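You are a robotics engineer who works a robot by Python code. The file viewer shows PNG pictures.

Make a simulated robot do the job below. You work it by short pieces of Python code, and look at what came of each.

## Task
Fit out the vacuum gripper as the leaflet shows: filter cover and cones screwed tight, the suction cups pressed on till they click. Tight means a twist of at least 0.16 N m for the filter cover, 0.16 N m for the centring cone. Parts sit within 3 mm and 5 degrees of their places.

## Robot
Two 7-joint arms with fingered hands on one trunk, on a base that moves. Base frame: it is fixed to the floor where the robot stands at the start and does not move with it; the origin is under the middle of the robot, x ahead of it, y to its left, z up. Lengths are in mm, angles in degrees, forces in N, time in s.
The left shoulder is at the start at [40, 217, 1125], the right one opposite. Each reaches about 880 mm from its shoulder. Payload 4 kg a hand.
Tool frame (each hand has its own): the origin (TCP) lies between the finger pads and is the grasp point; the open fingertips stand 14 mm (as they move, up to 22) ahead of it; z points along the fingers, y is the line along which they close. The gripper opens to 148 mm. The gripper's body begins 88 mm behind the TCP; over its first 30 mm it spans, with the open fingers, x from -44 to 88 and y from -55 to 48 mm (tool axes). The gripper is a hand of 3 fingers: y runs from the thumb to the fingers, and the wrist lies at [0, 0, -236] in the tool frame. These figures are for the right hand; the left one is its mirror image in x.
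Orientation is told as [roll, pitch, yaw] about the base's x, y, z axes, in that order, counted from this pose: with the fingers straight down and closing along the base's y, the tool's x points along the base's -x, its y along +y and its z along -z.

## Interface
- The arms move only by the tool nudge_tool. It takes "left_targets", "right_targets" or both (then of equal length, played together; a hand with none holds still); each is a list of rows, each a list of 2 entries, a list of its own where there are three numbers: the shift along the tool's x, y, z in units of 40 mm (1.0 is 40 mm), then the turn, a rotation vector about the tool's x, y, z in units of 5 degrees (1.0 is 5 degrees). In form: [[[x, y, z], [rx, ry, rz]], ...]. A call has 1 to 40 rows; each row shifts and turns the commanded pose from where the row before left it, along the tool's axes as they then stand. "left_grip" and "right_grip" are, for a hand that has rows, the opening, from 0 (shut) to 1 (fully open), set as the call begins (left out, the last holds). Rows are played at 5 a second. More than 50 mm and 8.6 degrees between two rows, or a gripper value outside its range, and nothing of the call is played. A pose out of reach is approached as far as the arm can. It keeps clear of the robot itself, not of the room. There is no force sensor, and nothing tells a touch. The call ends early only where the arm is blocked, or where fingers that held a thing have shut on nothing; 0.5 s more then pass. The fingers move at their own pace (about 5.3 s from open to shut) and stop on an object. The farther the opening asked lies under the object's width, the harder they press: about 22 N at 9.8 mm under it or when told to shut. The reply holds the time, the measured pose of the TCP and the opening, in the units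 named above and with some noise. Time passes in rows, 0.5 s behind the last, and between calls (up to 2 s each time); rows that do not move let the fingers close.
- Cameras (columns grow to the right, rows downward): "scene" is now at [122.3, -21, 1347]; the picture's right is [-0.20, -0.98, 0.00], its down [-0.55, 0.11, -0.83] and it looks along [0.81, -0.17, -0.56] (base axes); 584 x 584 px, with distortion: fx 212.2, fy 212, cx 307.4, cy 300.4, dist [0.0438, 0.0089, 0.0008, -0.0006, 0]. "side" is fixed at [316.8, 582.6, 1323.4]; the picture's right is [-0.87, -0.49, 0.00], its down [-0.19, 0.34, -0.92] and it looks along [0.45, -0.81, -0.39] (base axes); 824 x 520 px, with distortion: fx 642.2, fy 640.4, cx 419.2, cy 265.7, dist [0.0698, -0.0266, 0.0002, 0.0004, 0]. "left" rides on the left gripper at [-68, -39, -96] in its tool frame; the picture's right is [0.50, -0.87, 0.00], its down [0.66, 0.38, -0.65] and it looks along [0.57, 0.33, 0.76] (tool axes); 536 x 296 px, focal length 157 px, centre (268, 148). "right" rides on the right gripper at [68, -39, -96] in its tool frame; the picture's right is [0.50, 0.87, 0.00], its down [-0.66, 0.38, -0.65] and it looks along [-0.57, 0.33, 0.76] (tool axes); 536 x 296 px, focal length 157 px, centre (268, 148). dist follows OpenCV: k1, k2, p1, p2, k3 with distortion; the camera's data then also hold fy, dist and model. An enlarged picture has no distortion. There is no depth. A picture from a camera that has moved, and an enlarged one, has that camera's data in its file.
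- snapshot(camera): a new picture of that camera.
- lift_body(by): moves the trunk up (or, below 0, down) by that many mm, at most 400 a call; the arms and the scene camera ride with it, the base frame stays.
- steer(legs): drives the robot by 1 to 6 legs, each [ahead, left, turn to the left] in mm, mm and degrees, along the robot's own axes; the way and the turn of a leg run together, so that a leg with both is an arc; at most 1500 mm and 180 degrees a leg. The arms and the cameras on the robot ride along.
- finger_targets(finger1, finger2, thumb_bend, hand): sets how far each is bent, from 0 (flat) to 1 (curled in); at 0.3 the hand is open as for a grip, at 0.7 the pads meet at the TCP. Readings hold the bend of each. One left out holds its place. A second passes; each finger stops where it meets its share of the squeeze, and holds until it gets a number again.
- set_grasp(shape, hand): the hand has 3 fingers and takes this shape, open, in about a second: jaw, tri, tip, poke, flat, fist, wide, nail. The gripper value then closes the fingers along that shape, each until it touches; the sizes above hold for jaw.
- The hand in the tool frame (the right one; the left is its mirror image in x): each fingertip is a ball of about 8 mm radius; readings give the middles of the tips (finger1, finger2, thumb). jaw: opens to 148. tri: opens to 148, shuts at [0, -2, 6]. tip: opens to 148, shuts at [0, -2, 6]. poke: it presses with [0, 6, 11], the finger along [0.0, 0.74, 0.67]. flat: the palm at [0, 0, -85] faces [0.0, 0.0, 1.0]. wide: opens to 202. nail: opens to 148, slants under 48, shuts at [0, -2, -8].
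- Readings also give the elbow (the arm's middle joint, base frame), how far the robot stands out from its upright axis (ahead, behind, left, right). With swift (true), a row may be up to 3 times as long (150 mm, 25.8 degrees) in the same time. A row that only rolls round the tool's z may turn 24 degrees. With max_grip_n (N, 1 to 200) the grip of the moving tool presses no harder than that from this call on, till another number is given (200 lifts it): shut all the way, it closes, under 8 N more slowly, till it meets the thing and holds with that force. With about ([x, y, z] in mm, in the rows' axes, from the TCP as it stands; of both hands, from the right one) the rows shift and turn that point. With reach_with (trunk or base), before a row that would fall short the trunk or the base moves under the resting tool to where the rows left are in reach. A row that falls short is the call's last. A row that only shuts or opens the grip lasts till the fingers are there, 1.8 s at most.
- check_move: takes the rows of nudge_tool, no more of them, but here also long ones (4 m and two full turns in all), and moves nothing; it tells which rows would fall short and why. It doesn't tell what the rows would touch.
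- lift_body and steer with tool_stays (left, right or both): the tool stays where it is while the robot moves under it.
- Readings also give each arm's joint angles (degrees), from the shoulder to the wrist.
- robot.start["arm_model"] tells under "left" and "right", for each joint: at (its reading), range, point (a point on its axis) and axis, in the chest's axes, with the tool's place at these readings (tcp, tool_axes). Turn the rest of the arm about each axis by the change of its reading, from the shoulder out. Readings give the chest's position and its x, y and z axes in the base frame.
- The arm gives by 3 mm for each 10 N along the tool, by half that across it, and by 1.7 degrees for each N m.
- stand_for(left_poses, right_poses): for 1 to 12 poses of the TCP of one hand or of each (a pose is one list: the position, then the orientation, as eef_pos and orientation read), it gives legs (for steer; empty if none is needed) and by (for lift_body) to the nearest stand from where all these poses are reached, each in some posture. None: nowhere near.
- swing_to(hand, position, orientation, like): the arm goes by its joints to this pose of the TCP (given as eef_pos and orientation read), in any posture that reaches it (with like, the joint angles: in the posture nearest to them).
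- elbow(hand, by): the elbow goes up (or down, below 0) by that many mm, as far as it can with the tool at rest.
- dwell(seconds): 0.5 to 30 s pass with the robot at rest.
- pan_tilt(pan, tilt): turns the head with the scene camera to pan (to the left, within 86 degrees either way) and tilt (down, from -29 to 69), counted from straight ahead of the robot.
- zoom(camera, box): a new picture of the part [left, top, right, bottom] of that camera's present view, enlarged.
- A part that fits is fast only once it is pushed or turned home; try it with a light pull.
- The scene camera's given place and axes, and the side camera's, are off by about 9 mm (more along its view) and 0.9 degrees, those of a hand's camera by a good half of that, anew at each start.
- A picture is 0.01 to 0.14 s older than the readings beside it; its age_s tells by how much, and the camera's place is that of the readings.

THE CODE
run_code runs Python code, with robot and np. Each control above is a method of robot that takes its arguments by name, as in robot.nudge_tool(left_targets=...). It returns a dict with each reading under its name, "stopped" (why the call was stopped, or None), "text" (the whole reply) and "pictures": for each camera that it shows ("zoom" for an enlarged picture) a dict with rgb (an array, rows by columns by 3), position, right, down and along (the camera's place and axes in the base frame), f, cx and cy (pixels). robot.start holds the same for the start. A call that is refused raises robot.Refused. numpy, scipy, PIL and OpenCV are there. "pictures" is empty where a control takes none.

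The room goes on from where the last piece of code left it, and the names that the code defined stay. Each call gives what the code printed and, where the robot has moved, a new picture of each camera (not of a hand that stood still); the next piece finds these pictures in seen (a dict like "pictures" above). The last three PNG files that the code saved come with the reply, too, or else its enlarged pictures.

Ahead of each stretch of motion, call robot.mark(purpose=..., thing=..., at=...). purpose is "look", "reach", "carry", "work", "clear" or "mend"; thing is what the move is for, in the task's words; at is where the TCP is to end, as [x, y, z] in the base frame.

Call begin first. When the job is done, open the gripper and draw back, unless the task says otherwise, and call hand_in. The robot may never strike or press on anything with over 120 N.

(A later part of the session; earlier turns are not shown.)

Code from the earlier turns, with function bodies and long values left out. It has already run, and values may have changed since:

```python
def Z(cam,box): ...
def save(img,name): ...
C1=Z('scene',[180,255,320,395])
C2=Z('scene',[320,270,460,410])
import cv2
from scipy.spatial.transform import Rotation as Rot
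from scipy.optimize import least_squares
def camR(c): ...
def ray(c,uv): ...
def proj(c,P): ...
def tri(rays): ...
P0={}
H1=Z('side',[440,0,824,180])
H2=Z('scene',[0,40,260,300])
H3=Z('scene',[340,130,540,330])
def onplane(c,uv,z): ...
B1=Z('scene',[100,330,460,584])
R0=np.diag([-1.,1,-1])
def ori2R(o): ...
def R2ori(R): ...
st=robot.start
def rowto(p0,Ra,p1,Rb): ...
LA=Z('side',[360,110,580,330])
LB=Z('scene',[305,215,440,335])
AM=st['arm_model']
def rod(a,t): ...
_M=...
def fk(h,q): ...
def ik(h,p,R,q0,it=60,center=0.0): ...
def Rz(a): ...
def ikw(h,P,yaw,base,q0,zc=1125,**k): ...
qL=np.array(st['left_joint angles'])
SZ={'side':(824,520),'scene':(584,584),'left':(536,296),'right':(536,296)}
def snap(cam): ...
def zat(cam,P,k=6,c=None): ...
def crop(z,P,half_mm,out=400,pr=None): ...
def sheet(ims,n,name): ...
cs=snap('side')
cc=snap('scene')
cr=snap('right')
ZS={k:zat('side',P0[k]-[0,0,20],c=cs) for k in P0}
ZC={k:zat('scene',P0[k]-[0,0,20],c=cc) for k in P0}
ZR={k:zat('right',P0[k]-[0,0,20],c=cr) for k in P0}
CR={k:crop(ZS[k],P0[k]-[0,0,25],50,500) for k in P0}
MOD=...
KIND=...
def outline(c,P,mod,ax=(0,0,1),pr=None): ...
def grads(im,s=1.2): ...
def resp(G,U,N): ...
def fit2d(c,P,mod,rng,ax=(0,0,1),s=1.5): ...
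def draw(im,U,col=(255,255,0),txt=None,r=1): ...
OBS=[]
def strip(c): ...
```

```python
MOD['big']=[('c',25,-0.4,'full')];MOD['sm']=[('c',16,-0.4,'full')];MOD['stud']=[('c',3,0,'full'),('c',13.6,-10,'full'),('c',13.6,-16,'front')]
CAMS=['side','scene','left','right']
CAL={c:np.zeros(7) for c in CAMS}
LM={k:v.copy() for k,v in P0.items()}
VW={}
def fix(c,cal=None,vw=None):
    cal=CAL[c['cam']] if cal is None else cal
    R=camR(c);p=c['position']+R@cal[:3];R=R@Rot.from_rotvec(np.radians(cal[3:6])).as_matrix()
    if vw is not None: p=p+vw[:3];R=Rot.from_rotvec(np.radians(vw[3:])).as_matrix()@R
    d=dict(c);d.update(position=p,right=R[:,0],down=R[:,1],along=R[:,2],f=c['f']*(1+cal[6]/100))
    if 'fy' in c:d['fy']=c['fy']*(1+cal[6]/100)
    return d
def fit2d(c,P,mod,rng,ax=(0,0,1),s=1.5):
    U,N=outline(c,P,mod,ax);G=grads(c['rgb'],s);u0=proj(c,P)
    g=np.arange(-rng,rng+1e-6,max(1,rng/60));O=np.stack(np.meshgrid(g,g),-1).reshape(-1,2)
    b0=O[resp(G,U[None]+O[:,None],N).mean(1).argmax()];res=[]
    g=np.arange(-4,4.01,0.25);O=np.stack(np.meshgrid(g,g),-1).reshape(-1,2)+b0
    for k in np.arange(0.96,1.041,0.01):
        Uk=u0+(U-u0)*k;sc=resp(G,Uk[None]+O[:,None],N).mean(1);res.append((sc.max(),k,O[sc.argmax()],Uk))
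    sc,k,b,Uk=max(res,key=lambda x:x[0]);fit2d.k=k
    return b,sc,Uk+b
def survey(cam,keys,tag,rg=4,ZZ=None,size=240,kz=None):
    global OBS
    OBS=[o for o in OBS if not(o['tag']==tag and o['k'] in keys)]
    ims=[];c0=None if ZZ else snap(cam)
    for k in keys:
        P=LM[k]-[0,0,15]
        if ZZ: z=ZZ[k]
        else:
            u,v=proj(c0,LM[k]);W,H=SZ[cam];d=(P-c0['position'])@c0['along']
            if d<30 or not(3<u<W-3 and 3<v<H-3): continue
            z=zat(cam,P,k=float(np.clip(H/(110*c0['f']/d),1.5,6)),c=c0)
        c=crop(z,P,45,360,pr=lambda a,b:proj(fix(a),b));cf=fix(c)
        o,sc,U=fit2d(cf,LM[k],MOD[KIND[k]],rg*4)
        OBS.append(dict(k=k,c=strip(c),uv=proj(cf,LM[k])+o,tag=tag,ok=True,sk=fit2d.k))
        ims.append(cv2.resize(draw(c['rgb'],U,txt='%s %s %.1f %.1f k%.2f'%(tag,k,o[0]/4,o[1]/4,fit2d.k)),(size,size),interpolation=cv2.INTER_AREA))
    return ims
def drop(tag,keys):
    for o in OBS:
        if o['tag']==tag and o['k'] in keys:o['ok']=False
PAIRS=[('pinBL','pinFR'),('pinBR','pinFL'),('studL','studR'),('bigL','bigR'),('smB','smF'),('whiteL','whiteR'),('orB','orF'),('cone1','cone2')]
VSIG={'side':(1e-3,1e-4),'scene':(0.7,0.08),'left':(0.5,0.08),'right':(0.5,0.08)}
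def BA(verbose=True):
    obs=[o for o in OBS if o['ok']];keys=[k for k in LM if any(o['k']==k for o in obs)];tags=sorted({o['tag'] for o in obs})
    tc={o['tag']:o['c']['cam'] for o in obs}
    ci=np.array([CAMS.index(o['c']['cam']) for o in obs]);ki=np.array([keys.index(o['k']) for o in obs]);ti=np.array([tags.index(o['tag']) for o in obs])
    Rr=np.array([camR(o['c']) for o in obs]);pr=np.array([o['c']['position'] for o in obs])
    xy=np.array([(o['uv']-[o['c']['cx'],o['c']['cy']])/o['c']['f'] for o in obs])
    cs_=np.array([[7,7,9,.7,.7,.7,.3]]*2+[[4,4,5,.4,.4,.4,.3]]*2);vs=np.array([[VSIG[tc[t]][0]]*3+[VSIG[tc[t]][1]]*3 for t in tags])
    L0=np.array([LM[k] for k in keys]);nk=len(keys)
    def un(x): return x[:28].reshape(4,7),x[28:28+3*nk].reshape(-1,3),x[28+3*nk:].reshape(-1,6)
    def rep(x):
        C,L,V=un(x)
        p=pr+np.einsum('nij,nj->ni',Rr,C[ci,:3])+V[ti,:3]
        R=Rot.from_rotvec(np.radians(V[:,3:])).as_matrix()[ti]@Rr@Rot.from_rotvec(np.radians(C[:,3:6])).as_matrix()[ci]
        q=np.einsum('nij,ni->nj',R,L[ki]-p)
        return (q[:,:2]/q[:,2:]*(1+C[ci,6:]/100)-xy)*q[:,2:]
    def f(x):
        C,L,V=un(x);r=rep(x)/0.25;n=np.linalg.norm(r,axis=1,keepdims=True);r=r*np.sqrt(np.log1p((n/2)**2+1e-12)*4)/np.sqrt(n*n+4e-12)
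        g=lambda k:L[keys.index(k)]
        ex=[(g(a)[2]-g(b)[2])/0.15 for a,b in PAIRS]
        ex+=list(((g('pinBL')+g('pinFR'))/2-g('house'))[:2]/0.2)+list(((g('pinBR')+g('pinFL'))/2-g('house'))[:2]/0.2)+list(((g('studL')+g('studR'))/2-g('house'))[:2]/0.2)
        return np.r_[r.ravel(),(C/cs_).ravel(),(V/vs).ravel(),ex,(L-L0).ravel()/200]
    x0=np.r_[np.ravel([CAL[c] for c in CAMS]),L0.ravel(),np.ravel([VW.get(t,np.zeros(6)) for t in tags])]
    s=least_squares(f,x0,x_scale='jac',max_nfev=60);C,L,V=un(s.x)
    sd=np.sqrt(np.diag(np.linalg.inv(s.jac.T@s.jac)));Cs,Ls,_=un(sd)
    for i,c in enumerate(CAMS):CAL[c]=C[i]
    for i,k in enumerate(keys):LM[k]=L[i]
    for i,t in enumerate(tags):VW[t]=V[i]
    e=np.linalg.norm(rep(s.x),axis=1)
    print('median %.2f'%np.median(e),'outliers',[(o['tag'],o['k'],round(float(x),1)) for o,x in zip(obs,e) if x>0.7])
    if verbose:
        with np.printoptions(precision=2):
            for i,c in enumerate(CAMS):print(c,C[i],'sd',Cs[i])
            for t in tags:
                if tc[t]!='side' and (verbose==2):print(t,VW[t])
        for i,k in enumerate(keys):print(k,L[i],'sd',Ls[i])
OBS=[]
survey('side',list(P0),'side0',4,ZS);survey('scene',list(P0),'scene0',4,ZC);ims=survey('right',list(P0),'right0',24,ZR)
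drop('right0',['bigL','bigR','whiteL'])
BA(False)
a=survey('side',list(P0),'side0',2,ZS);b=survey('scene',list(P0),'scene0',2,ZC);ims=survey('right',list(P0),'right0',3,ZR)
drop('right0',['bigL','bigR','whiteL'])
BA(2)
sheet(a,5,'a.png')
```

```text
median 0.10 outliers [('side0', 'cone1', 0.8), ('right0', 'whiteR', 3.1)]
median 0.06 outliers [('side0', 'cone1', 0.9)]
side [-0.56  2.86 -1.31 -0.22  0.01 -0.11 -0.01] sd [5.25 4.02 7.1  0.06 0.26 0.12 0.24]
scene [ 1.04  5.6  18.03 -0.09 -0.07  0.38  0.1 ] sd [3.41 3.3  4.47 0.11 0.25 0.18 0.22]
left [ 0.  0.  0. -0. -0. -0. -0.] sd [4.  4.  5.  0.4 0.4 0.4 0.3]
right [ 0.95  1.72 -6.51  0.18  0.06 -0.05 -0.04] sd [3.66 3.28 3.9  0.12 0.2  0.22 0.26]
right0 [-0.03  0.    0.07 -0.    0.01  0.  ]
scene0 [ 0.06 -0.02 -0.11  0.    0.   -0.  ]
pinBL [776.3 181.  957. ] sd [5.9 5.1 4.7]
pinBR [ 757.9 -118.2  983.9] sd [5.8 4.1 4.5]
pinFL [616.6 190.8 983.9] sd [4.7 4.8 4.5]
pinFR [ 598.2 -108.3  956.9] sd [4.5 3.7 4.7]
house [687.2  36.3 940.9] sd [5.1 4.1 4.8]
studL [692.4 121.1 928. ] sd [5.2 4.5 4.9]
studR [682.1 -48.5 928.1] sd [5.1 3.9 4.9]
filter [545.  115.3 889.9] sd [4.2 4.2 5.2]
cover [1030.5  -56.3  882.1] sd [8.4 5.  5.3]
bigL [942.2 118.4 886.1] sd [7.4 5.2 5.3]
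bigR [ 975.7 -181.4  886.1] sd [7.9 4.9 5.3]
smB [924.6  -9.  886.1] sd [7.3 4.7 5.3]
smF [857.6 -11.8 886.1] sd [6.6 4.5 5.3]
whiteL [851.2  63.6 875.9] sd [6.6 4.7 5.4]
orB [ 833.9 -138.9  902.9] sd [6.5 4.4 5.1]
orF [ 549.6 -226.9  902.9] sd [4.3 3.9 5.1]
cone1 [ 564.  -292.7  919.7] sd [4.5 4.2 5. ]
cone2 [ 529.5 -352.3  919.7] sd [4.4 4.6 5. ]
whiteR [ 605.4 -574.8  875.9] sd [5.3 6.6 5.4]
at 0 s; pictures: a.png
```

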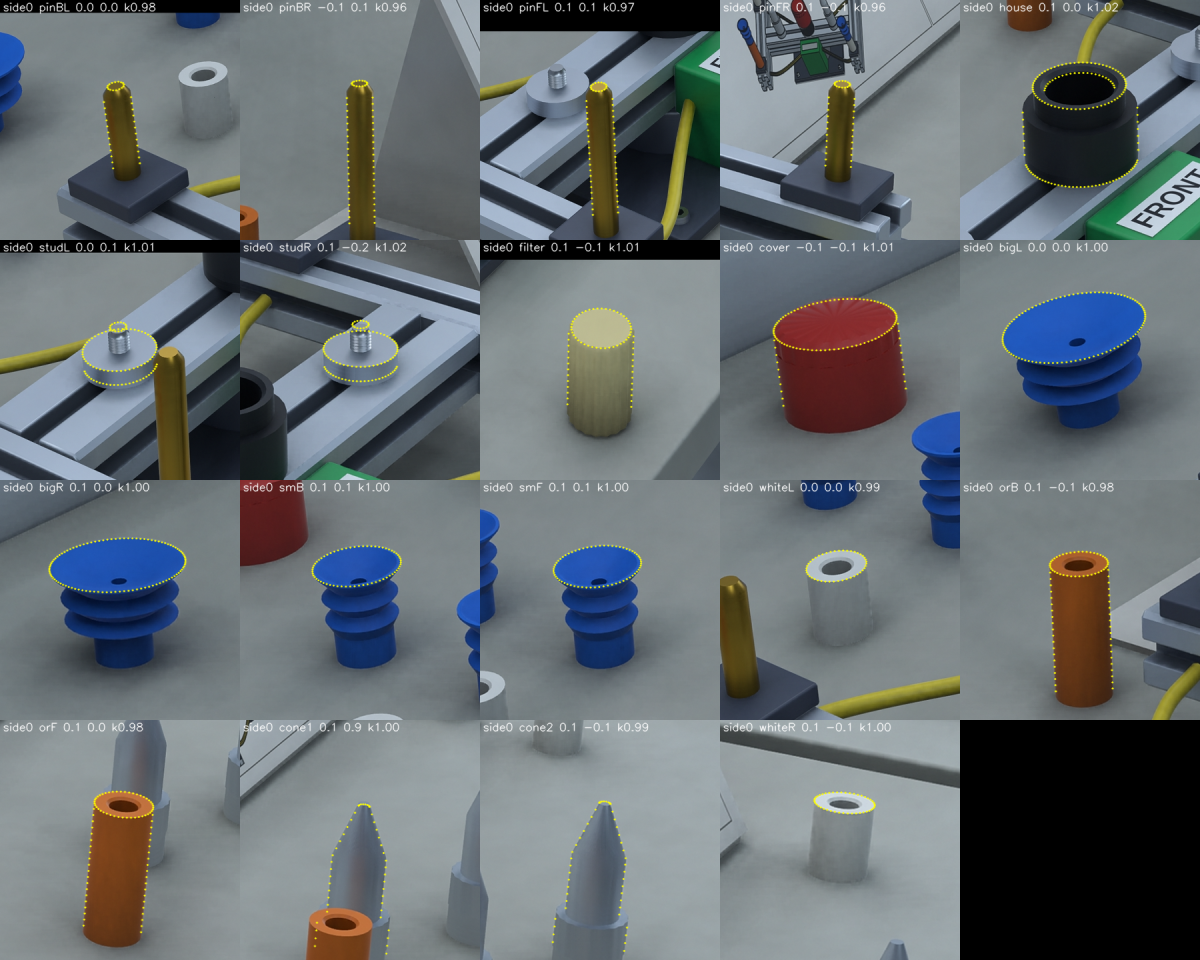

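```python
r=robot.snapshot(camera='left');print(r['text'],r.keys())
cl=snap('left');cr=snap('right')
for z,n in((H1,'side'),(H2,'scene'),(H3,'scene')):z['cam']=n
# (picture, hand, finger index, joint, pixel)
DP=[(H1,'left',0,0,(128,98)),(H1,'left',0,1,(90,204)),(H1,'left',1,0,(483,113)),(H1,'left',1,1,(501,235)),
(H1,'right',1,1,(451,241)),(H1,'right',0,0,(716,193)),(H1,'right',0,1,(724,264)),
(H2,'left',1,0,(137,383)),(H2,'left',1,1,(149,472)),(H2,'left',2,0,(422,349)),(H2,'left',2,1,(461,413)),
(H3,'right',1,0,(107,299)),(H3,'right',1,1,(84,350)),(H3,'right',2,0,(374,322)),(H3,'right',2,1,(368,381)),
(cr,'right',2,0,(148,136)),(cr,'right',2,1,(156,95)),(cr,'right',0,0,(389,138)),(cr,'right',0,1,(379,97)),
(cl,'left',0,0,(108,133)),(cl,'left',0,1,(129,89)),(cl,'left',2,0,(377,135)),(cl,'left',2,1,(371,91))]
full={'side':cs,'scene':cc,'left':cl,'right':cr}
DC=[];ims=[]
for c,h,fi,j,uv in DP:
    o,d=ray(c,uv);zt=st[h+'_eef_pos'][2]+(40,12)[j];P=o+d*(zt-o[2])/d[2]
    z=zat(c['cam'],P,c=full[c['cam']]);k=crop(z,P,12,240);DC.append(k);ims.append(draw(k['rgb'],[[120,120]],txt='%s %s %d %d'%(c['cam'],h,fi,j)))
sheet(ims,6,'a.png')
```

```text
taken dict_keys(['stopped', 'text', 'taken', 'pictures'])
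at 0 s; pictures: a.png
```

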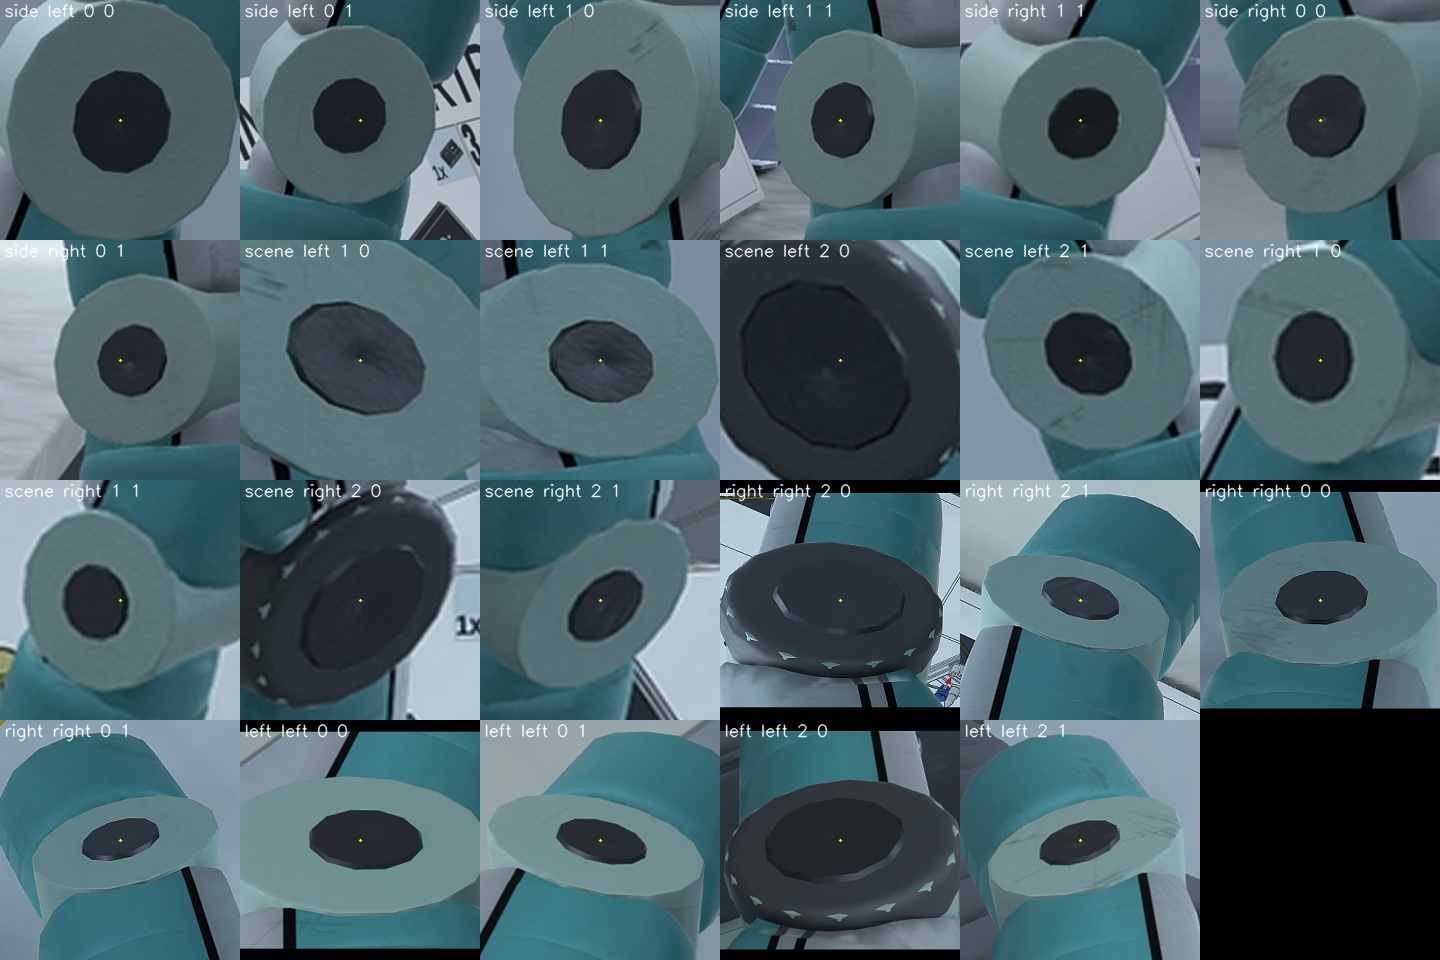

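```python
DUV=[(122,121),(109,116),(120,120),(121,121),(123,123),(125,116),(132,120),(116,118),(121,121),(104,124),(128,114),(113,117),(96,121),(114,128),(126,125),(120,114),(121,116),(121,115),(120,117),(126,118),(122,119),(114,117),(119,120)]
sa,ca=0.6542,0.7563
def mount(h):
    s=1 if h=='right' else -1
    Rm=np.array([[0.5,s*0.866,0],[-s*0.866*ca,0.5*ca,-sa],[-s*0.866*sa,0.5*sa,ca]]).T
    U,_,Vt=np.linalg.svd(Rm);return np.array([s*68.,-39.3,-96]),U@Vt
def toolpose(c):
    pm,Rm=mount(c['cam']);R=camR(c)@Rm.T;return c['position']-R@pm,R
for c in(cl,cr):
    p,R=toolpose(c);print(p,np.round(R2ori(R),2).tolist())
HOBS=[]
def fdir(h,fi):
    s=1 if h=='right' else -1
    return np.array([[s*0.866,0.5,0],[-s*0.866,0.5,0],[0,-1,0]][fi])
for (c,h,fi,j,_),k,uv in zip(DP,DC,DUV):
    p,R=toolpose(full[h]);u=fdir(h,fi);t=np.cross([0,0,1],u)
    if (R.T@(k['position']-p))@t<0:t=-t
    HOBS.append(dict(c=strip(k),uv=np.array(uv,float),tag=k['cam']+'0',htag=h+'0',p=p,R=R,u=u,t=t,j=j,w=(2 if(fi==2 and j==0) else j),h=h,fi=fi))
HP=np.array([62.,75,-40,-12,9,9,10.])
TOBS=[]  # sights of a point on the tool's axis: dict(c,uv,tag,htag,p,R,name)
TP={}
def BA(verbose=True):
    global HP
    obs=[o for o in OBS if o['ok']];keys=[k for k in LM if any(o['k']==k for o in obs)];al=obs+HOBS;no=len(obs)
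    tc={o['tag']:o['c']['cam'] for o in al};tc.update({o['htag']:o['h'] for o in HOBS});tags=sorted(tc)
    ci=np.array([CAMS.index(o['c']['cam']) for o in al]);ki=np.array([keys.index(o['k']) for o in obs]);ti=np.array([tags.index(o['tag']) for o in al])
    Rr=np.array([camR(o['c']) for o in al]);pr=np.array([o['c']['position'] for o in al])
    xy=np.array([(o['uv']-[o['c']['cx'],o['c']['cy']])/o['c']['f'] for o in al])
    hi=np.array([tags.index(o['htag']) for o in HOBS]);A={n:np.array([o[n] for o in HOBS]) for n in 'pRutjw'}
    cs_=np.array([[7,7,11,.7,.7,.7,.3]]*2+[[4,4,6,.4,.4,.4,.3]]*2);vs=np.array([[VSIG[tc[t]][0]]*3+[VSIG[tc[t]][1]]*3 for t in tags])
    L0=np.array([LM[k] for k in keys]);nk=len(keys);H0=np.array([62.,75,-40,-12,9,9,10.])
    def un(x): return x[:28].reshape(4,7),x[35:35+3*nk].reshape(-1,3),x[35+3*nk:].reshape(-1,6),x[28:35]
    def rep(x):
        C,L,V,Hh=un(x);RV=Rot.from_rotvec(np.radians(V[:,3:])).as_matrix()
        p=pr+np.einsum('nij,nj->ni',Rr,C[ci,:3])+V[ti,:3]
        R=RV[ti]@Rr@Rot.from_rotvec(np.radians(C[:,3:6])).as_matrix()[ci]
        d=A['u']*Hh[A['j']][:,None]+A['t']*Hh[4+A['w']][:,None]+np.outer(Hh[2+A['j']],[0,0,1])
        X=np.vstack([L[ki],A['p']+V[hi,:3]+np.einsum('nij,nj->ni',RV[hi]@A['R'],d)])
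        q=np.einsum('nij,ni->nj',R,X-p)
        return (q[:,:2]/q[:,2:]*(1+C[ci,6:]/100)-xy)*q[:,2:]
    def f(x):
        C,L,V,Hh=un(x);r=rep(x)/0.25;n=np.linalg.norm(r,axis=1,keepdims=True);r=r*np.sqrt(np.log1p((n/2)**2+1e-12)*4)/np.sqrt(n*n+4e-12)
        g=lambda k:L[keys.index(k)]
        ex=[(g(a)[2]-g(b)[2])/0.15 for a,b in PAIRS]
        ex+=list(((g('pinBL')+g('pinFR'))/2-g('house'))[:2]/0.2)+list(((g('pinBR')+g('pinFL'))/2-g('house'))[:2]/0.2)+list(((g('studL')+g('studR'))/2-g('house'))[:2]/0.2)
        return np.r_[r.ravel(),(C/cs_).ravel(),(V/vs).ravel(),ex,(L-L0).ravel()/200,(Hh-H0)/30]
    x0=np.r_[np.ravel([CAL[c] for c in CAMS]),HP,L0.ravel(),np.ravel([VW.get(t,np.zeros(6)) for t in tags])]
    s=least_squares(f,x0,x_scale='jac',max_nfev=60);C,L,V,HP=un(s.x)
    sd=np.sqrt(np.diag(np.linalg.inv(s.jac.T@s.jac)));Cs,Ls,_,_=un(sd)
    for i,c in enumerate(CAMS):CAL[c]=C[i]
    for i,k in enumerate(keys):LM[k]=L[i]
    for i,t in enumerate(tags):VW[t]=V[i]
    e=np.linalg.norm(rep(s.x),axis=1)
    print('median %.2f'%np.median(e),'outliers',[(o['tag'],o['k'],round(float(x),1)) for o,x in zip(obs,e) if x>0.7],'hand',e[no:],HP)
    if verbose:
        with np.printoptions(precision=2):
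            for i,c in enumerate(CAMS):print(c,C[i],'sd',Cs[i])
            for t in tags:
                if tc[t]!='side' and (verbose==2):print(t,VW[t])
        for i,k in enumerate(keys):print(k,L[i],'sd',Ls[i])
drop('side0',['cone1'])
BA(2)
ims=[]
for h,fi,cam in[('left',0,'side'),('left',1,'side'),('right',0,'side'),('right',1,'side'),('left',2,'side'),('left',2,'scene')]:
    p,R=toolpose(full[h]);p=p+VW[h+'0'][:3];P=p+R@(fdir(h,fi)*82+[0,0,6])
    z=zat(cam,P,k=4,c=full[cam]);k=crop(z,P,25,400,pr=lambda a,b:proj(fix(a),b));im=draw(k['rgb'],[[200,200]]);cv2.circle(im,(200,200),64,(255,255,0),1);ims.append(im)
sheet(ims,3,'a.png')
```

```text
[ 438.2  110.9 1242.1] [0.07, -0.01, 0.01]
[ 388.1 -233.  1183.9] [0.0, 0.01, 0.0]
median 0.09 outliers [] hand [0.1 0.1 0.  0.  0.2 0.1 0.1 0.1 0.  0.2 0.8 0.2 0.2 0.9 0.2 0.3 0.2 0.3 0.2 0.1 0.1 0.4 0.3] [ 66.4  78.2 -46.  -14.2   8.8   8.4   9.1]
side [ 6.4   3.65 -1.69 -0.21 -0.41 -0.28  0.  ] sd [1.12 2.71 2.15 0.04 0.09 0.05 0.22]
scene [ 4.15  6.   17.53 -0.12 -0.42  0.11  0.11] sd [0.99 2.48 1.89 0.09 0.12 0.1  0.14]
left [10.01  1.31  0.22 -0.07 -0.08 -0.51  0.02] sd [0.68 1.91 2.19 0.33 0.3  0.14 0.3 ]
right [-0.62  1.31 -6.38  0.21  0.37 -0.39 -0.04] sd [0.23 1.88 2.18 0.07 0.09 0.08 0.13]
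left0 [ 0.16  0.06 -0.39 -0.01  0.02  0.  ]
right0 [-0.14 -0.03  0.45 -0.01  0.01  0.  ]
scene0 [ 0.02 -0.05 -0.09  0.    0.    0.  ]
pinBL [772.3 182.5 957.2] sd [1.1 1.  3. ]
pinBR [ 756.3 -116.4  984.1] sd [1.1 0.8 3. ]
pinFL [612.8 191.1 984.1] sd [0.8 0.9 3. ]
pinFR [ 596.8 -107.8  957.1] sd [0.7 0.6 3. ]
house [684.5  37.4 941.1] sd [0.8 0.7 3. ]
studL [689.  122.  928.3] sd [0.9 0.9 3. ]
studR [680.1 -47.4 928.3] sd [0.9 0.7 3. ]
filter [541.9 115.2 890.2] sd [0.7 0.7 3. ]
cover [1028.   -52.4  882.3] sd [2.  1.2 3.1]
bigL [938.4 121.3 886.3] sd [1.6 1.2 3.1]
bigR [ 974.3 -177.8  886.3] sd [1.9 1.2 3.1]
smB [921.9  -6.  886.4] sd [1.6 1.1 3.1]
smF [855.   -9.4 886.4] sd [1.4 1.  3.1]
whiteL [848.   65.9 876.1] sd [1.4 1.  3.1]
orB [ 832.4 -136.5  903.1] sd [1.3 0.9 3. ]
orF [ 549.3 -226.6  903.1] sd [0.7 0.7 3. ]
cone1 [ 564.2 -292.3  920. ] sd [0.8 0.8 3. ]
cone2 [ 530.2 -352.   920. ] sd [0.8 0.9 3. ]
whiteR [ 607.8 -573.7  876.1] sd [1.2 1.7 3.1]
at 0 s; pictures: a.png
```

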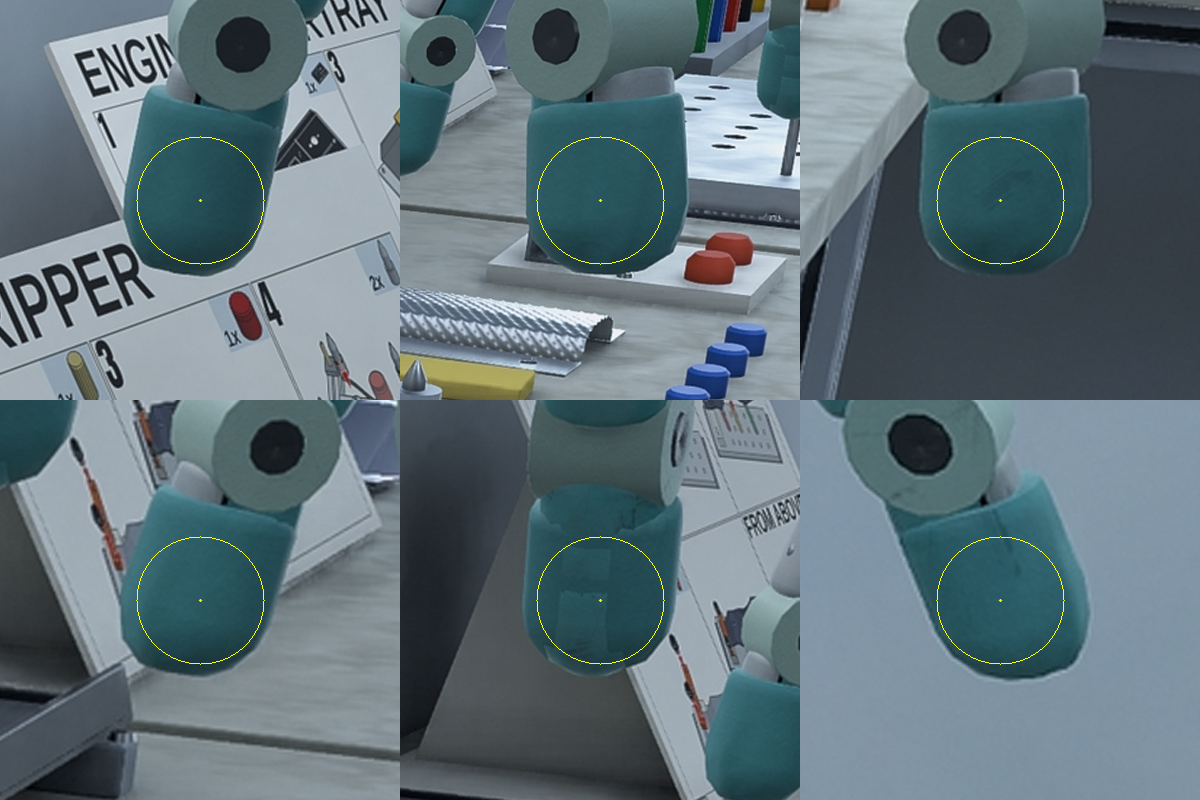

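```python
TZ=848.1
for z in(C1,C2,B1,LB):z['cam']='scene'
LA['cam']='side'
E=[onplane(fix(C1),(0,556),TZ),onplane(fix(C1),(583,478),TZ),onplane(fix(C2),(583,346),TZ)];print(E)
for a,b in [((184,96),(25,124)),((628,337),(549,464)),((156,459),(15,384))]:
    print(tri([ray(fix(LA),a),ray(fix(LB),b)]))
print(onplane(fix(LB),(52,514),TZ))
a=Z('scene',[371,238,403,270]);b=Z('side',[462,150,504,190]);save(a['rgb'],'a.png')
ims=[]
for k,mod in [('pinBL',[('c',5,-40,'front'),('c',5,-41,'front')]),('pinFL',[('c',5,-67,'front')]),('house',[('c',17,-8,'front'),('c',21.2,-8,'front'),('c',21.2,-30,'front')]),('studL',[('c',4,-10,'front'),('c',13.6,-10,'front')]),('filter',[('c',11,-42,'front')]),('cover',[('c',22,-34,'front')]),('cone2',[('c',13,-72,'front'),('c',13.4,-48,'front')]),('bigL',[('c',11,-38,'front'),('c',21.5,-11,'front'),('c',21,-20,'front')])]:
    P=LM[k]+[0,0,mod[0][2]*0.8];c=crop(zat('side',P,c=cs),P,28,350,pr=lambda a,b:proj(fix(a),b));ims.append(draw(c['rgb'],outline(fix(c),LM[k],mod)[0]))
sheet(ims,4,'b.png')
COL=np.array([(224,90),(212,136),(170,165),(120,175),(0,175)]);COL=np.vstack([COL,COL*[1,-1]])
def basex(y,hd,m=18):
    W=COL@Rz(hd)[:2,:2].T;return min(500+0.05*(y+w[1])-m-w[0] for w in W)
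G={k:LM[k].copy() for k in LM if k!='filter'}
for k in G:
    if k.startswith('pin'):G[k][2]+=25
G['house'][2]=965;G['studL'][2]=G['studR'][2]=940;G['cone1'][2]=G['cone2'][2]=870
res=[]
for hd in(-40,-50,-60):
  for y in(-100,-150,-200):
    for zc in(975,1025,1075):
        b=(basex(y,hd),y,hd);S=np.r_[b[:2],zc]+Rz(hd)@[40,217,0]
        sl=max(0,625-np.linalg.norm(G['cover']+[0,0,236]-S));b=(b[0]-sl,y,hd);S[0]-=sl
        d={k:np.linalg.norm(G[k]+[0,0,236]-S) for k in G};az={k:np.degrees(np.arctan2(*(G[k]-S)[1::-1]))-hd for k in G}
        print(np.round(b),zc,S,'max',round(max(d.values())),'min',min(d,key=d.get),round(min(d.values())),'az',round(min(az.values())),round(max(az.values())))
```

```text
[array([514.3, 224.2, 848.1]), array([ 497.8, -135.8,  848.1]), array([ 473.4, -549.6,  848.1])]
(array([ 815.9, -176.4, 1113.3]), [0.3492180593518839, 0.34921805935200856])
(array([ 649.6, -590.2,  847.4]), [2.337433526075093, 2.3374335260752837])
(array([ 845.3, -174.1,  861.8]), [0.28129573907405636, 0.28129573907414834])
[ 676.  -168.6  848.1]
[ 226. -100.  -40.] 975 [395.7  40.5 975. ] max 664 min pinFR 349 az -31 75
[ 226. -100.  -40.] 1025 [ 395.7   40.5 1025. ] max 656 min pinFR 316 az -31 75
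[ 226. -100.  -40.] 1075 [ 395.7   40.5 1075. ] max 651 min pinFR 288 az -31 75
[ 223. -150.  -40.] 975 [393.2  -9.5 975. ] max 652 min orF 314 az -29 82
[ 223. -150.  -40.] 1025 [ 393.2   -9.5 1025. ] max 643 min orF 291 az -29 82
[ 223. -150.  -40.] 1075 [ 393.2   -9.5 1075. ] max 638 min pinFR 268 az -29 82
[ 221. -200.  -40.] 975 [390.7 -59.5 975. ] max 653 min orF 283 az -27 88
[ 221. -200.  -40.] 1025 [ 390.7  -59.5 1025. ] max 644 min orF 257 az -27 88
[ 221. -200.  -40.] 1075 [ 390.7  -59.5 1075. ] max 639 min orF 239 az -27 88
[ 231. -100.  -50.] 975 [422.8   8.8 975. ] max 626 min orF 314 az -23 94
[ 221. -100.  -50.] 1025 [ 413.2    8.8 1025. ] max 625 min pinFR 291 az -22 92
[ 216. -100.  -50.] 1075 [ 407.6    8.8 1075. ] max 625 min pinFR 264 az -21 92
[ 228. -150.  -50.] 975 [419.8 -41.2 975. ] max 625 min orF 279 az -21 100
[ 218. -150.  -50.] 1025 [ 410.2  -41.2 1025. ] max 625 min orF 258 az -20 99
[ 213. -150.  -50.] 1075 [ 404.6  -41.2 1075. ] max 625 min orF 244 az -19 98
[ 228. -200.  -50.] 975 [419.7 -91.2 975. ] max 626 min orF 249 az -19 106
[ 219. -200.  -50.] 1025 [ 411.3  -91.2 1025. ] max 625 min orF 225 az -18 104
[ 214. -200.  -50.] 1075 [ 405.7  -91.2 1075. ] max 625 min orF 208 az -17 104
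[ 213. -100.  -60.] 975 [421.2 -26.1 975. ] max 624 min orF 289 az -11 109
[ 203. -100.  -60.] 1025 [ 411.1  -26.1 1025. ] max 624 min orF 269 az -10 107
[ 197. -100.  -60.] 1075 [ 405.2  -26.1 1075. ] max 625 min pinFR 253 az -10 106
[ 213. -150.  -60.] 975 [421.  -76.1 975. ] max 624 min orF 257 az -9 114
[ 203. -150.  -60.] 1025 [ 410.9  -76.1 1025. ] max 624 min orF 234 az -8 113
[ 197. -150.  -60.] 1075 [ 405.1  -76.1 1075. ] max 625 min orF 218 az -8 112
[ 217. -200.  -60.] 975 [ 425.  -126.1  975. ] max 624 min orF 229 az -8 119
[ 207. -200.  -60.] 1025 [ 415.  -126.1 1025. ] max 624 min orF 203 az -7 118
[ 201. -200.  -60.] 1075 [ 409.2 -126.1 1075. ] max 625 min orF 184 az -6 117
at 0 s; pictures: a.png, b.png
```

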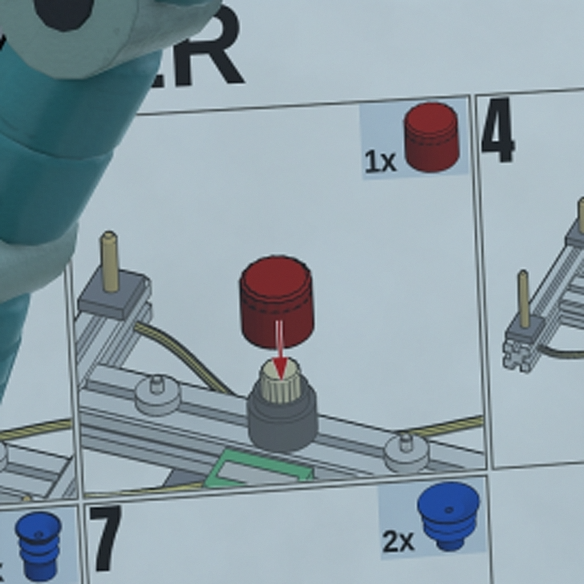

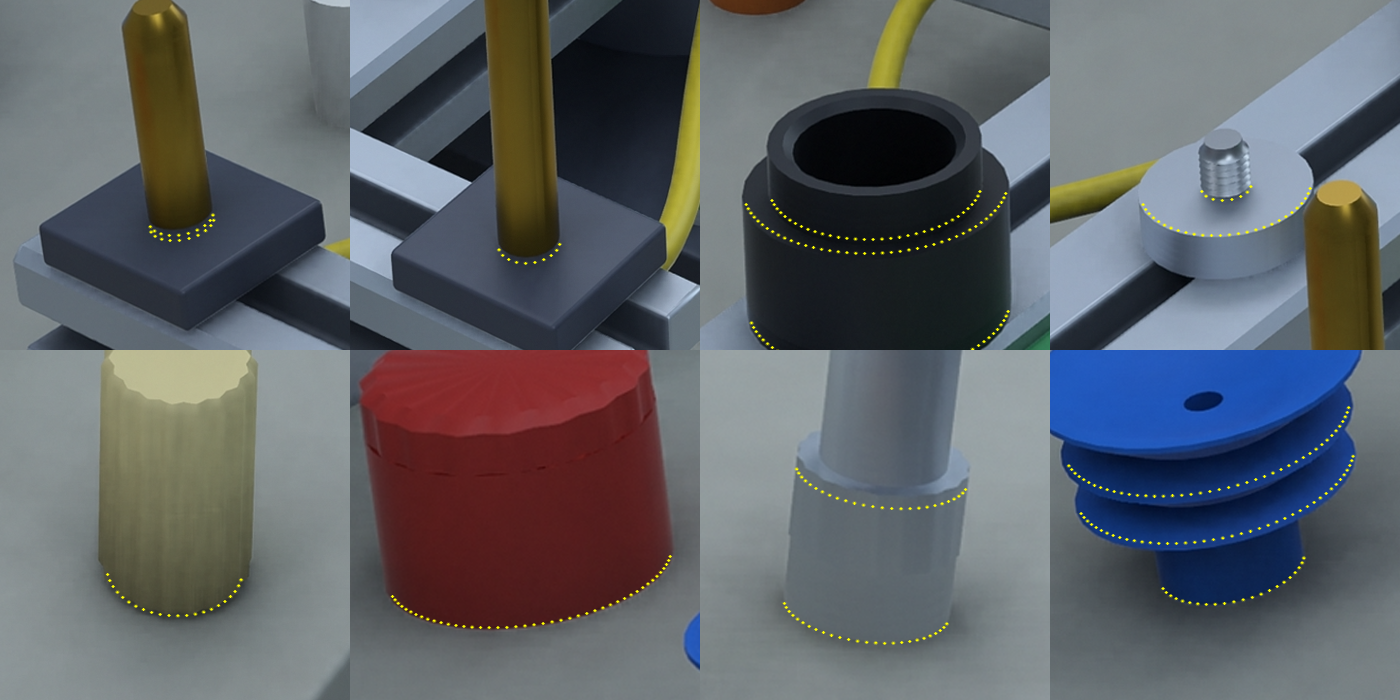

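```python
from scipy.interpolate import PchipInterpolator
RD=dict(st)
CMD={h:[toolpose(full[h])[0]+VW[h+'0'][:3],np.array([0.,0,0])] for h in('left','right')}  # position, (tilt about x, tilt about y, yaw)
def oR(o): return Rot.from_rotvec([o[0],o[1],0],degrees=True).as_matrix()@Rz(o[2])@R0
def path(h,wps,v=32,w=7.5,acc=10,blend=40,start=None):
    p0,o0=start or CMD[h];X=[np.r_[p0,o0]]
    for p,o in wps:
        o=X[-1][3:] if o is None else ([0,0,o] if np.isscalar(o) else o);X.append(np.r_[p,o].astype(float))
    D=[X[0]]
    for i in range(1,len(X)-1):
        la=np.linalg.norm((X[i]-X[i-1])[:3]);lb=np.linalg.norm((X[i+1]-X[i])[:3])
        bl=blend if np.isscalar(blend) else blend[i-1]
        A=X[i]+(X[i-1]-X[i])*min(.5 if i>1 else .9,bl/max(la,1e-6));B=X[i]+(X[i+1]-X[i])*min(.5 if i<len(X)-2 else .9,bl/max(lb,1e-6))
        for t in np.linspace(0,1,15):D.append((1-t)**2*A+2*t*(1-t)*X[i]+t*t*B)
    D=np.array(D+[X[-1]]);d=np.diff(D,axis=0)
    s=np.r_[0,np.cumsum(np.maximum(np.linalg.norm(d[:,:3],axis=1),np.linalg.norm(d[:,3:],axis=1)*v/w)+1e-9)]
    n=1
    while True:
        i=np.arange(n);sp=np.minimum(v,acc*(np.minimum(i,n-1-i)+0.6))
        if sp.sum()>=s[-1]:break
        n+=1
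    ss=np.r_[0,np.cumsum(sp)]*s[-1]/sp.sum()
    return np.stack([np.interp(ss,s,D[:,k]) for k in range(6)],1)
def torows(Q): return [rowto(a[:3],oR(a[3:]),b[:3],oR(b[3:])) for a,b in zip(Q[:-1],Q[1:])]
ZERO=[[0.,0.,0.],[0.,0.,0.]]
def report(r,h):
    RD.update(r)
    s='t %.1f stop %s | pos %s ori %s w %.1f'%(r['time'],r['stopped'],r[h+'_eef_pos'],r[h+'_orientation'],r[h+'_gripper_width'])
    if h in r['pictures']:
        c=dict(r['pictures'][h],cam=h);p,R=toolpose(c);s+=' | cam-tcp %s %s'%(p,np.round(R2ori(R),2).tolist())
    print(s,'| cmd',CMD[h][0],CMD[h][1],'\n   q',r[h+'_joint angles'],'elbow',r[h+'_elbow'],'tips',r[h+'_fingertips'],'chest',r['chest position'])
def play(h,Q,grip=None,hold=0,**kw):
    rows=torows(Q)+[ZERO]*hold;assert len(rows)<=40,len(rows)
    a={h+'_targets':rows};a.update(kw)
    if grip is not None:a[h+'_grip']=float(grip)/148
    r=robot.nudge_tool(**a);CMD[h]=[Q[-1,:3].copy(),Q[-1,3:].copy()];report(r,h)
    ex=[k for k in r if k not in st]
    if ex or r['stopped']:print('!!',{k:r[k] for k in ex},r['text'][:300])
    return r
def move(h,wps,grip=None,hold=0,v=32,w=7.5,acc=10,blend=40,**kw):
    return play(h,path(h,wps,v,w,acc,blend),grip,hold,**kw)
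def chk(h,wps,**kw):
    Q=path(h,wps,**kw);n=len(Q)-1
    if n>40:Q=Q[np.linspace(0,n,41).round().astype(int)]
    print(n,'rows:',robot.check_move(**{h+'_targets':torows(Q)})['text'].split('\n')[0][:500])
def mark(p,t,at): robot.mark(purpose=p,thing=t,at=[round(float(x),1) for x in at])
UP=np.array([0,0,1.])
F=LM['filter']
chk('left',[(F+UP*110,10),(F,10)])
```

```text
15 rows: every row is in reach
at 0 s; pictures: scene, side
```

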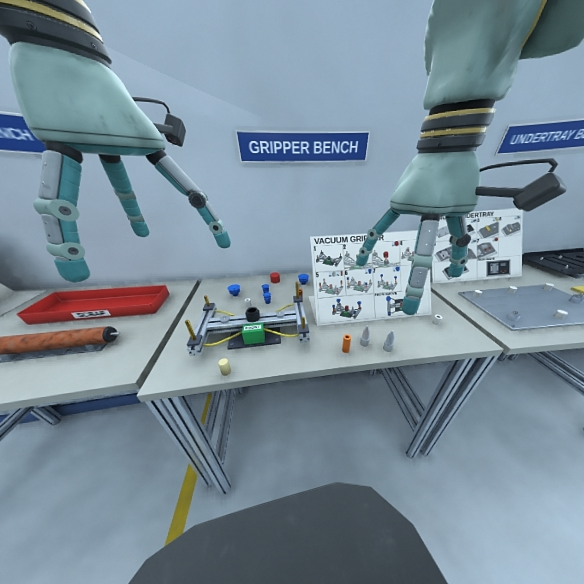

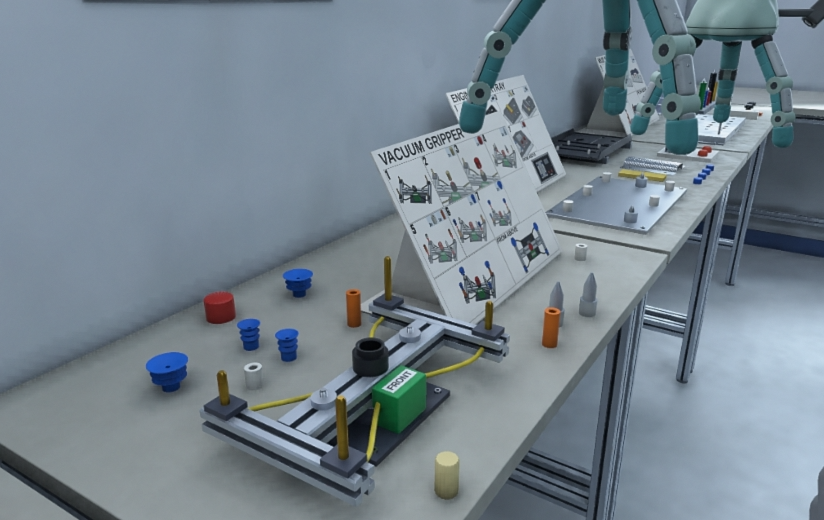

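```python
mark('reach','filter',F)
r=move('left',[(F+UP*130,10),(F+UP*30,10)],grip=44,v=24)
ims=survey('left',['filter','pinFL','pinFR','studL','house','orF','cone1','cone2','pinBL','studR'],'left1',4)
sheet(ims,5,'a.png')
```

```text
t 4.8 stop None | pos [539.8, 116.4, 923.2] ori [0.0, -0.1, 10.0] w 43.9 | cmd [541.9 115.2 920.2] [ 0.  0. 10.] 
   q [101.0, 25.3, -101.1, 88.3, -111.3, 101.1, -49.7] elbow [377.6, 347.2, 1185.9] tips [[-25.1, 15.1, 6.3], [25.6, 14.8, 5.3], [0.0, -29.9, 6.4]] chest [5.1, -0.3, 1125.1]
!! {"left joints allow a turn about the tool's z of": [120.0, -250.0]} time: 4.8
left_eef_pos: [539.8, 116.4, 923.2]
left_orientation: [0.0, -0.1, 10.0]
left_gripper_width: 43.9
left_shape: jaw
left_bend: [0.58, 0.58, 0.58]
left_fingertips: [[-25.1, 15.1, 6.3], [25.6, 14.8, 5.3], [0.0, -29.9, 6.4]]
left_joint angles: [101.0, 25.3, -101.1, 88.3, -111.3, 101.1, -49.7]
le
at 5 s; pictures: scene, left, side, a.png
```

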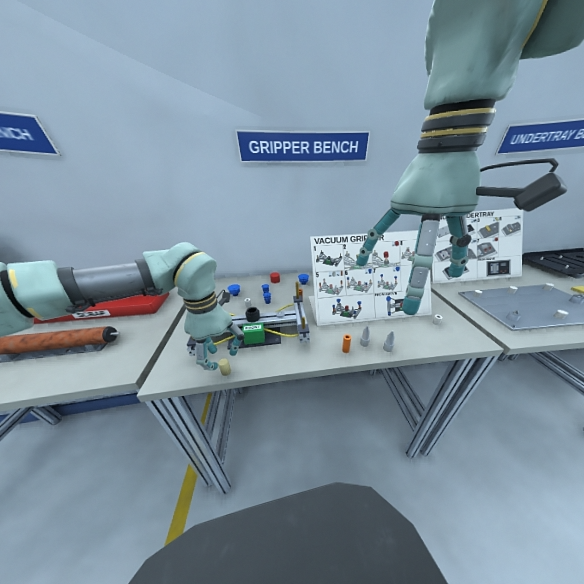

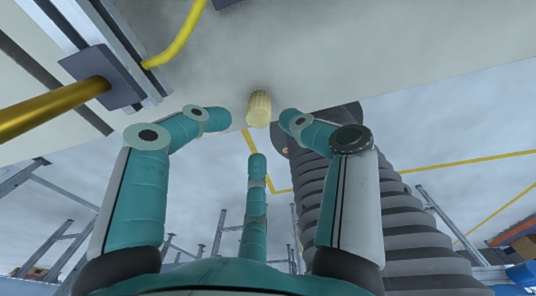

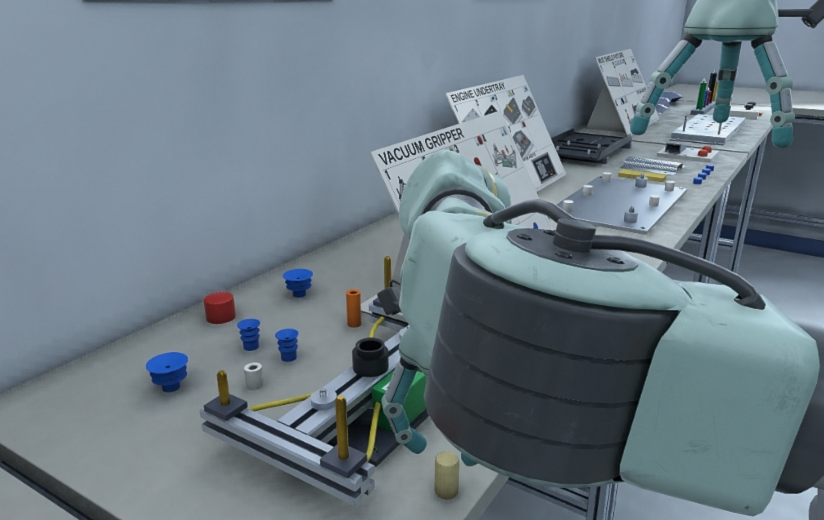

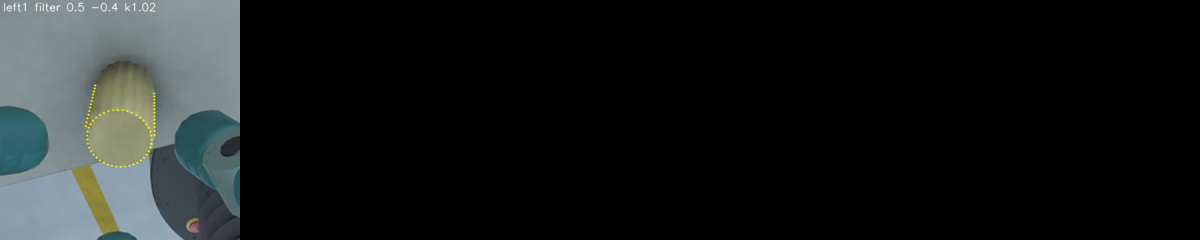

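```python
def tcp(h):
    p,R=toolpose(snap(h));return p,R
def report(r,h):
    RD.update(r);p,R=tcp(h)
    print('t %.1f stop %s | pos %s ori %s w %.1f | cam-tcp %s %s'%(r['time'],r['stopped'],r[h+'_eef_pos'],r[h+'_orientation'],r[h+'_gripper_width'],p,np.round(R2ori(R),2).tolist()),'| cmd',CMD[h][0],CMD[h][1],'\n   q',r[h+'_joint angles'],'elbow',r[h+'_elbow'],'tips',r[h+'_fingertips'],'chest',r['chest position'])
def play(h,Q,grip=None,hold=0,**kw):
    rows=torows(Q)+[ZERO]*hold;assert len(rows)<=40,len(rows)
    a={h+'_targets':rows};a.update(kw)
    if grip is not None:a[h+'_grip']=float(grip)/148
    r=robot.nudge_tool(**a);CMD[h]=[Q[-1,:3].copy(),Q[-1,3:].copy()];report(r,h)
    ex=[k for k in r if k not in st and 'allow a turn' not in k]
    if ex or r['stopped']:print('!!',{k:r[k] for k in ex},r['stopped'])
    return r
for i in range(3):
    p,R=tcp('left');print(p,np.round(R2ori(R),2).tolist())
print(toolpose(OBS[-1]['c'])[0], toolpose(dict(seen['left'],cam='left'))[0])
print(r['text'])
print(snap('scene')['position'],tcp('right')[0])
```

```text
[540.5 115.4 922.6] [-0.05, -0.05, 10.04]
[540.5 115.4 922.6] [-0.05, -0.05, 10.04]
[540.5 115.4 922.6] [-0.05, -0.05, 10.04]
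[540.5 115.4 922.6] [540.5 115.4 922.6]
time: 4.8
left_eef_pos: [539.8, 116.4, 923.2]
left_orientation: [0.0, -0.1, 10.0]
left_gripper_width: 43.9
left_shape: jaw
left_bend: [0.58, 0.58, 0.58]
left_fingertips: [[-25.1, 15.1, 6.3], [25.6, 14.8, 5.3], [0.0, -29.9, 6.4]]
left_joint angles: [101.0, 25.3, -101.1, 88.3, -111.3, 101.1, -49.7]
left_elbow: [377.6, 347.2, 1185.9]
right_eef_pos: [388.3, -232.4, 1184.8]
right_orientation: [0.1, 0.1, 0.0]
right_gripper_width: 147.9
right_shape: jaw
right_bend: [0.3, 0.3, 0.3]
right_fingertips: [[70.8, 40.8, 6.0], [-70.6, 40.9, 6.3], [-0.2, -82.6, 6.4]]
right_joint angles: [-18.1, 146.4, 40.9, 102.5, -69.7, 104.1, 98.2]
right_elbow: [160.4, -400.3, 1418.0]
left joints allow a turn about the tool's z of: [120.0, -250.0]
trunk travel left (down, up): [-295.0, 211.0]
robot x, y, heading: [0.6, -3.5, 0.0]
stands out: [642.0, 276.0, 417.0, 483.0]
chest position: [5.1, -0.3, 1125.1]
chest axes: [[1.0, 0.0, -0.0042], [0.0, 1.0, 0.0004], [0.0042, -0.0004, 1.0]]
head pan, tilt: [-11.8, 33.7]
[ 122.9  -20.8 1347. ] [ 388.4 -233.2 1183.7]
at 5 s; pictures: none, as the robot has not moved
```

```python
def sync(h):
    p,R=tcp(h);zt=-R[:,2];k=np.cross(UP,zt);ang=np.degrees(np.arcsin(np.linalg.norm(k)));t=k/max(np.linalg.norm(k),1e-12)*ang
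    Y=Rot.from_rotvec(t,degrees=True).as_matrix().T@R@R0.T;y=np.degrees(np.arctan2(Y[1,0],Y[0,0]));y0=CMD[h][1][2]
    CMD[h]=[p,np.array([t[0],t[1],y0+(y-y0+180)%360-180])]
VSIG.update(left=(0.25,0.04),right=(0.25,0.04),scene=(0.3,0.05))
BA(False);print(LM['filter'],LM['house'],CAL['left'])
F=LM['filter'].copy()
sync('left')
r=move('left',[(F+UP*0,10)],grip=36,v=14,acc=6)
r=move('left',[(F,10)],grip=0,hold=3,max_grip_n=10)
```

```text
median 0.09 outliers [] hand [0.1 0.2 0.  0.  0.2 0.2 0.1 0.1 0.1 0.2 0.8 0.3 0.2 0.7 0.3 0.3 0.2 0.3 0.3 0.1 0.1 0.4 0.2] [ 66.3  78.2 -46.  -14.3   8.8   8.3   9. ]
[541.9 114.9 890.3] [684.5  37.2 941.2] [10.1  1.2  0.3 -0.2 -0.1 -0.5  0. ]
t 6.2 stop None | pos [543.0, 115.6, 890.3] ori [0.0, -0.1, 10.0] w 35.3 | cam-tcp [541.7 114.7 889. ] [-0.03, 0.01, 10.03] | cmd [541.9 114.9 890.3] [ 0.  0. 10.] 
   q [96.5, 25.2, -100.1, 88.0, -114.6, 99.5, -48.6] elbow [384.9, 346.6, 1162.1] tips [[-21.6, 13.1, 6.2], [22.6, 13.8, 5.8], [0.1, -25.4, 5.2]] chest [4.3, 0.3, 1123.9]
t 7.9 stop None | pos [543.0, 115.6, 890.3] ori [0.0, -0.1, 10.0] w 20.8 | cam-tcp [541.8 114.6 889. ] [-0.05, 0.01, 10.03] | cmd [541.9 114.9 890.3] [ 0.  0. 10.] 
   q [96.5, 25.2, -100.1, 88.0, -114.6, 99.5, -48.6] elbow [384.9, 346.6, 1162.1] tips [[-14.8, 7.9, 5.9], [15.9, 9.3, 5.5], [-0.6, -17.8, 5.8]] chest [4.3, 0.3, 1123.9]
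at 8 s; pictures: scene, left, side
```

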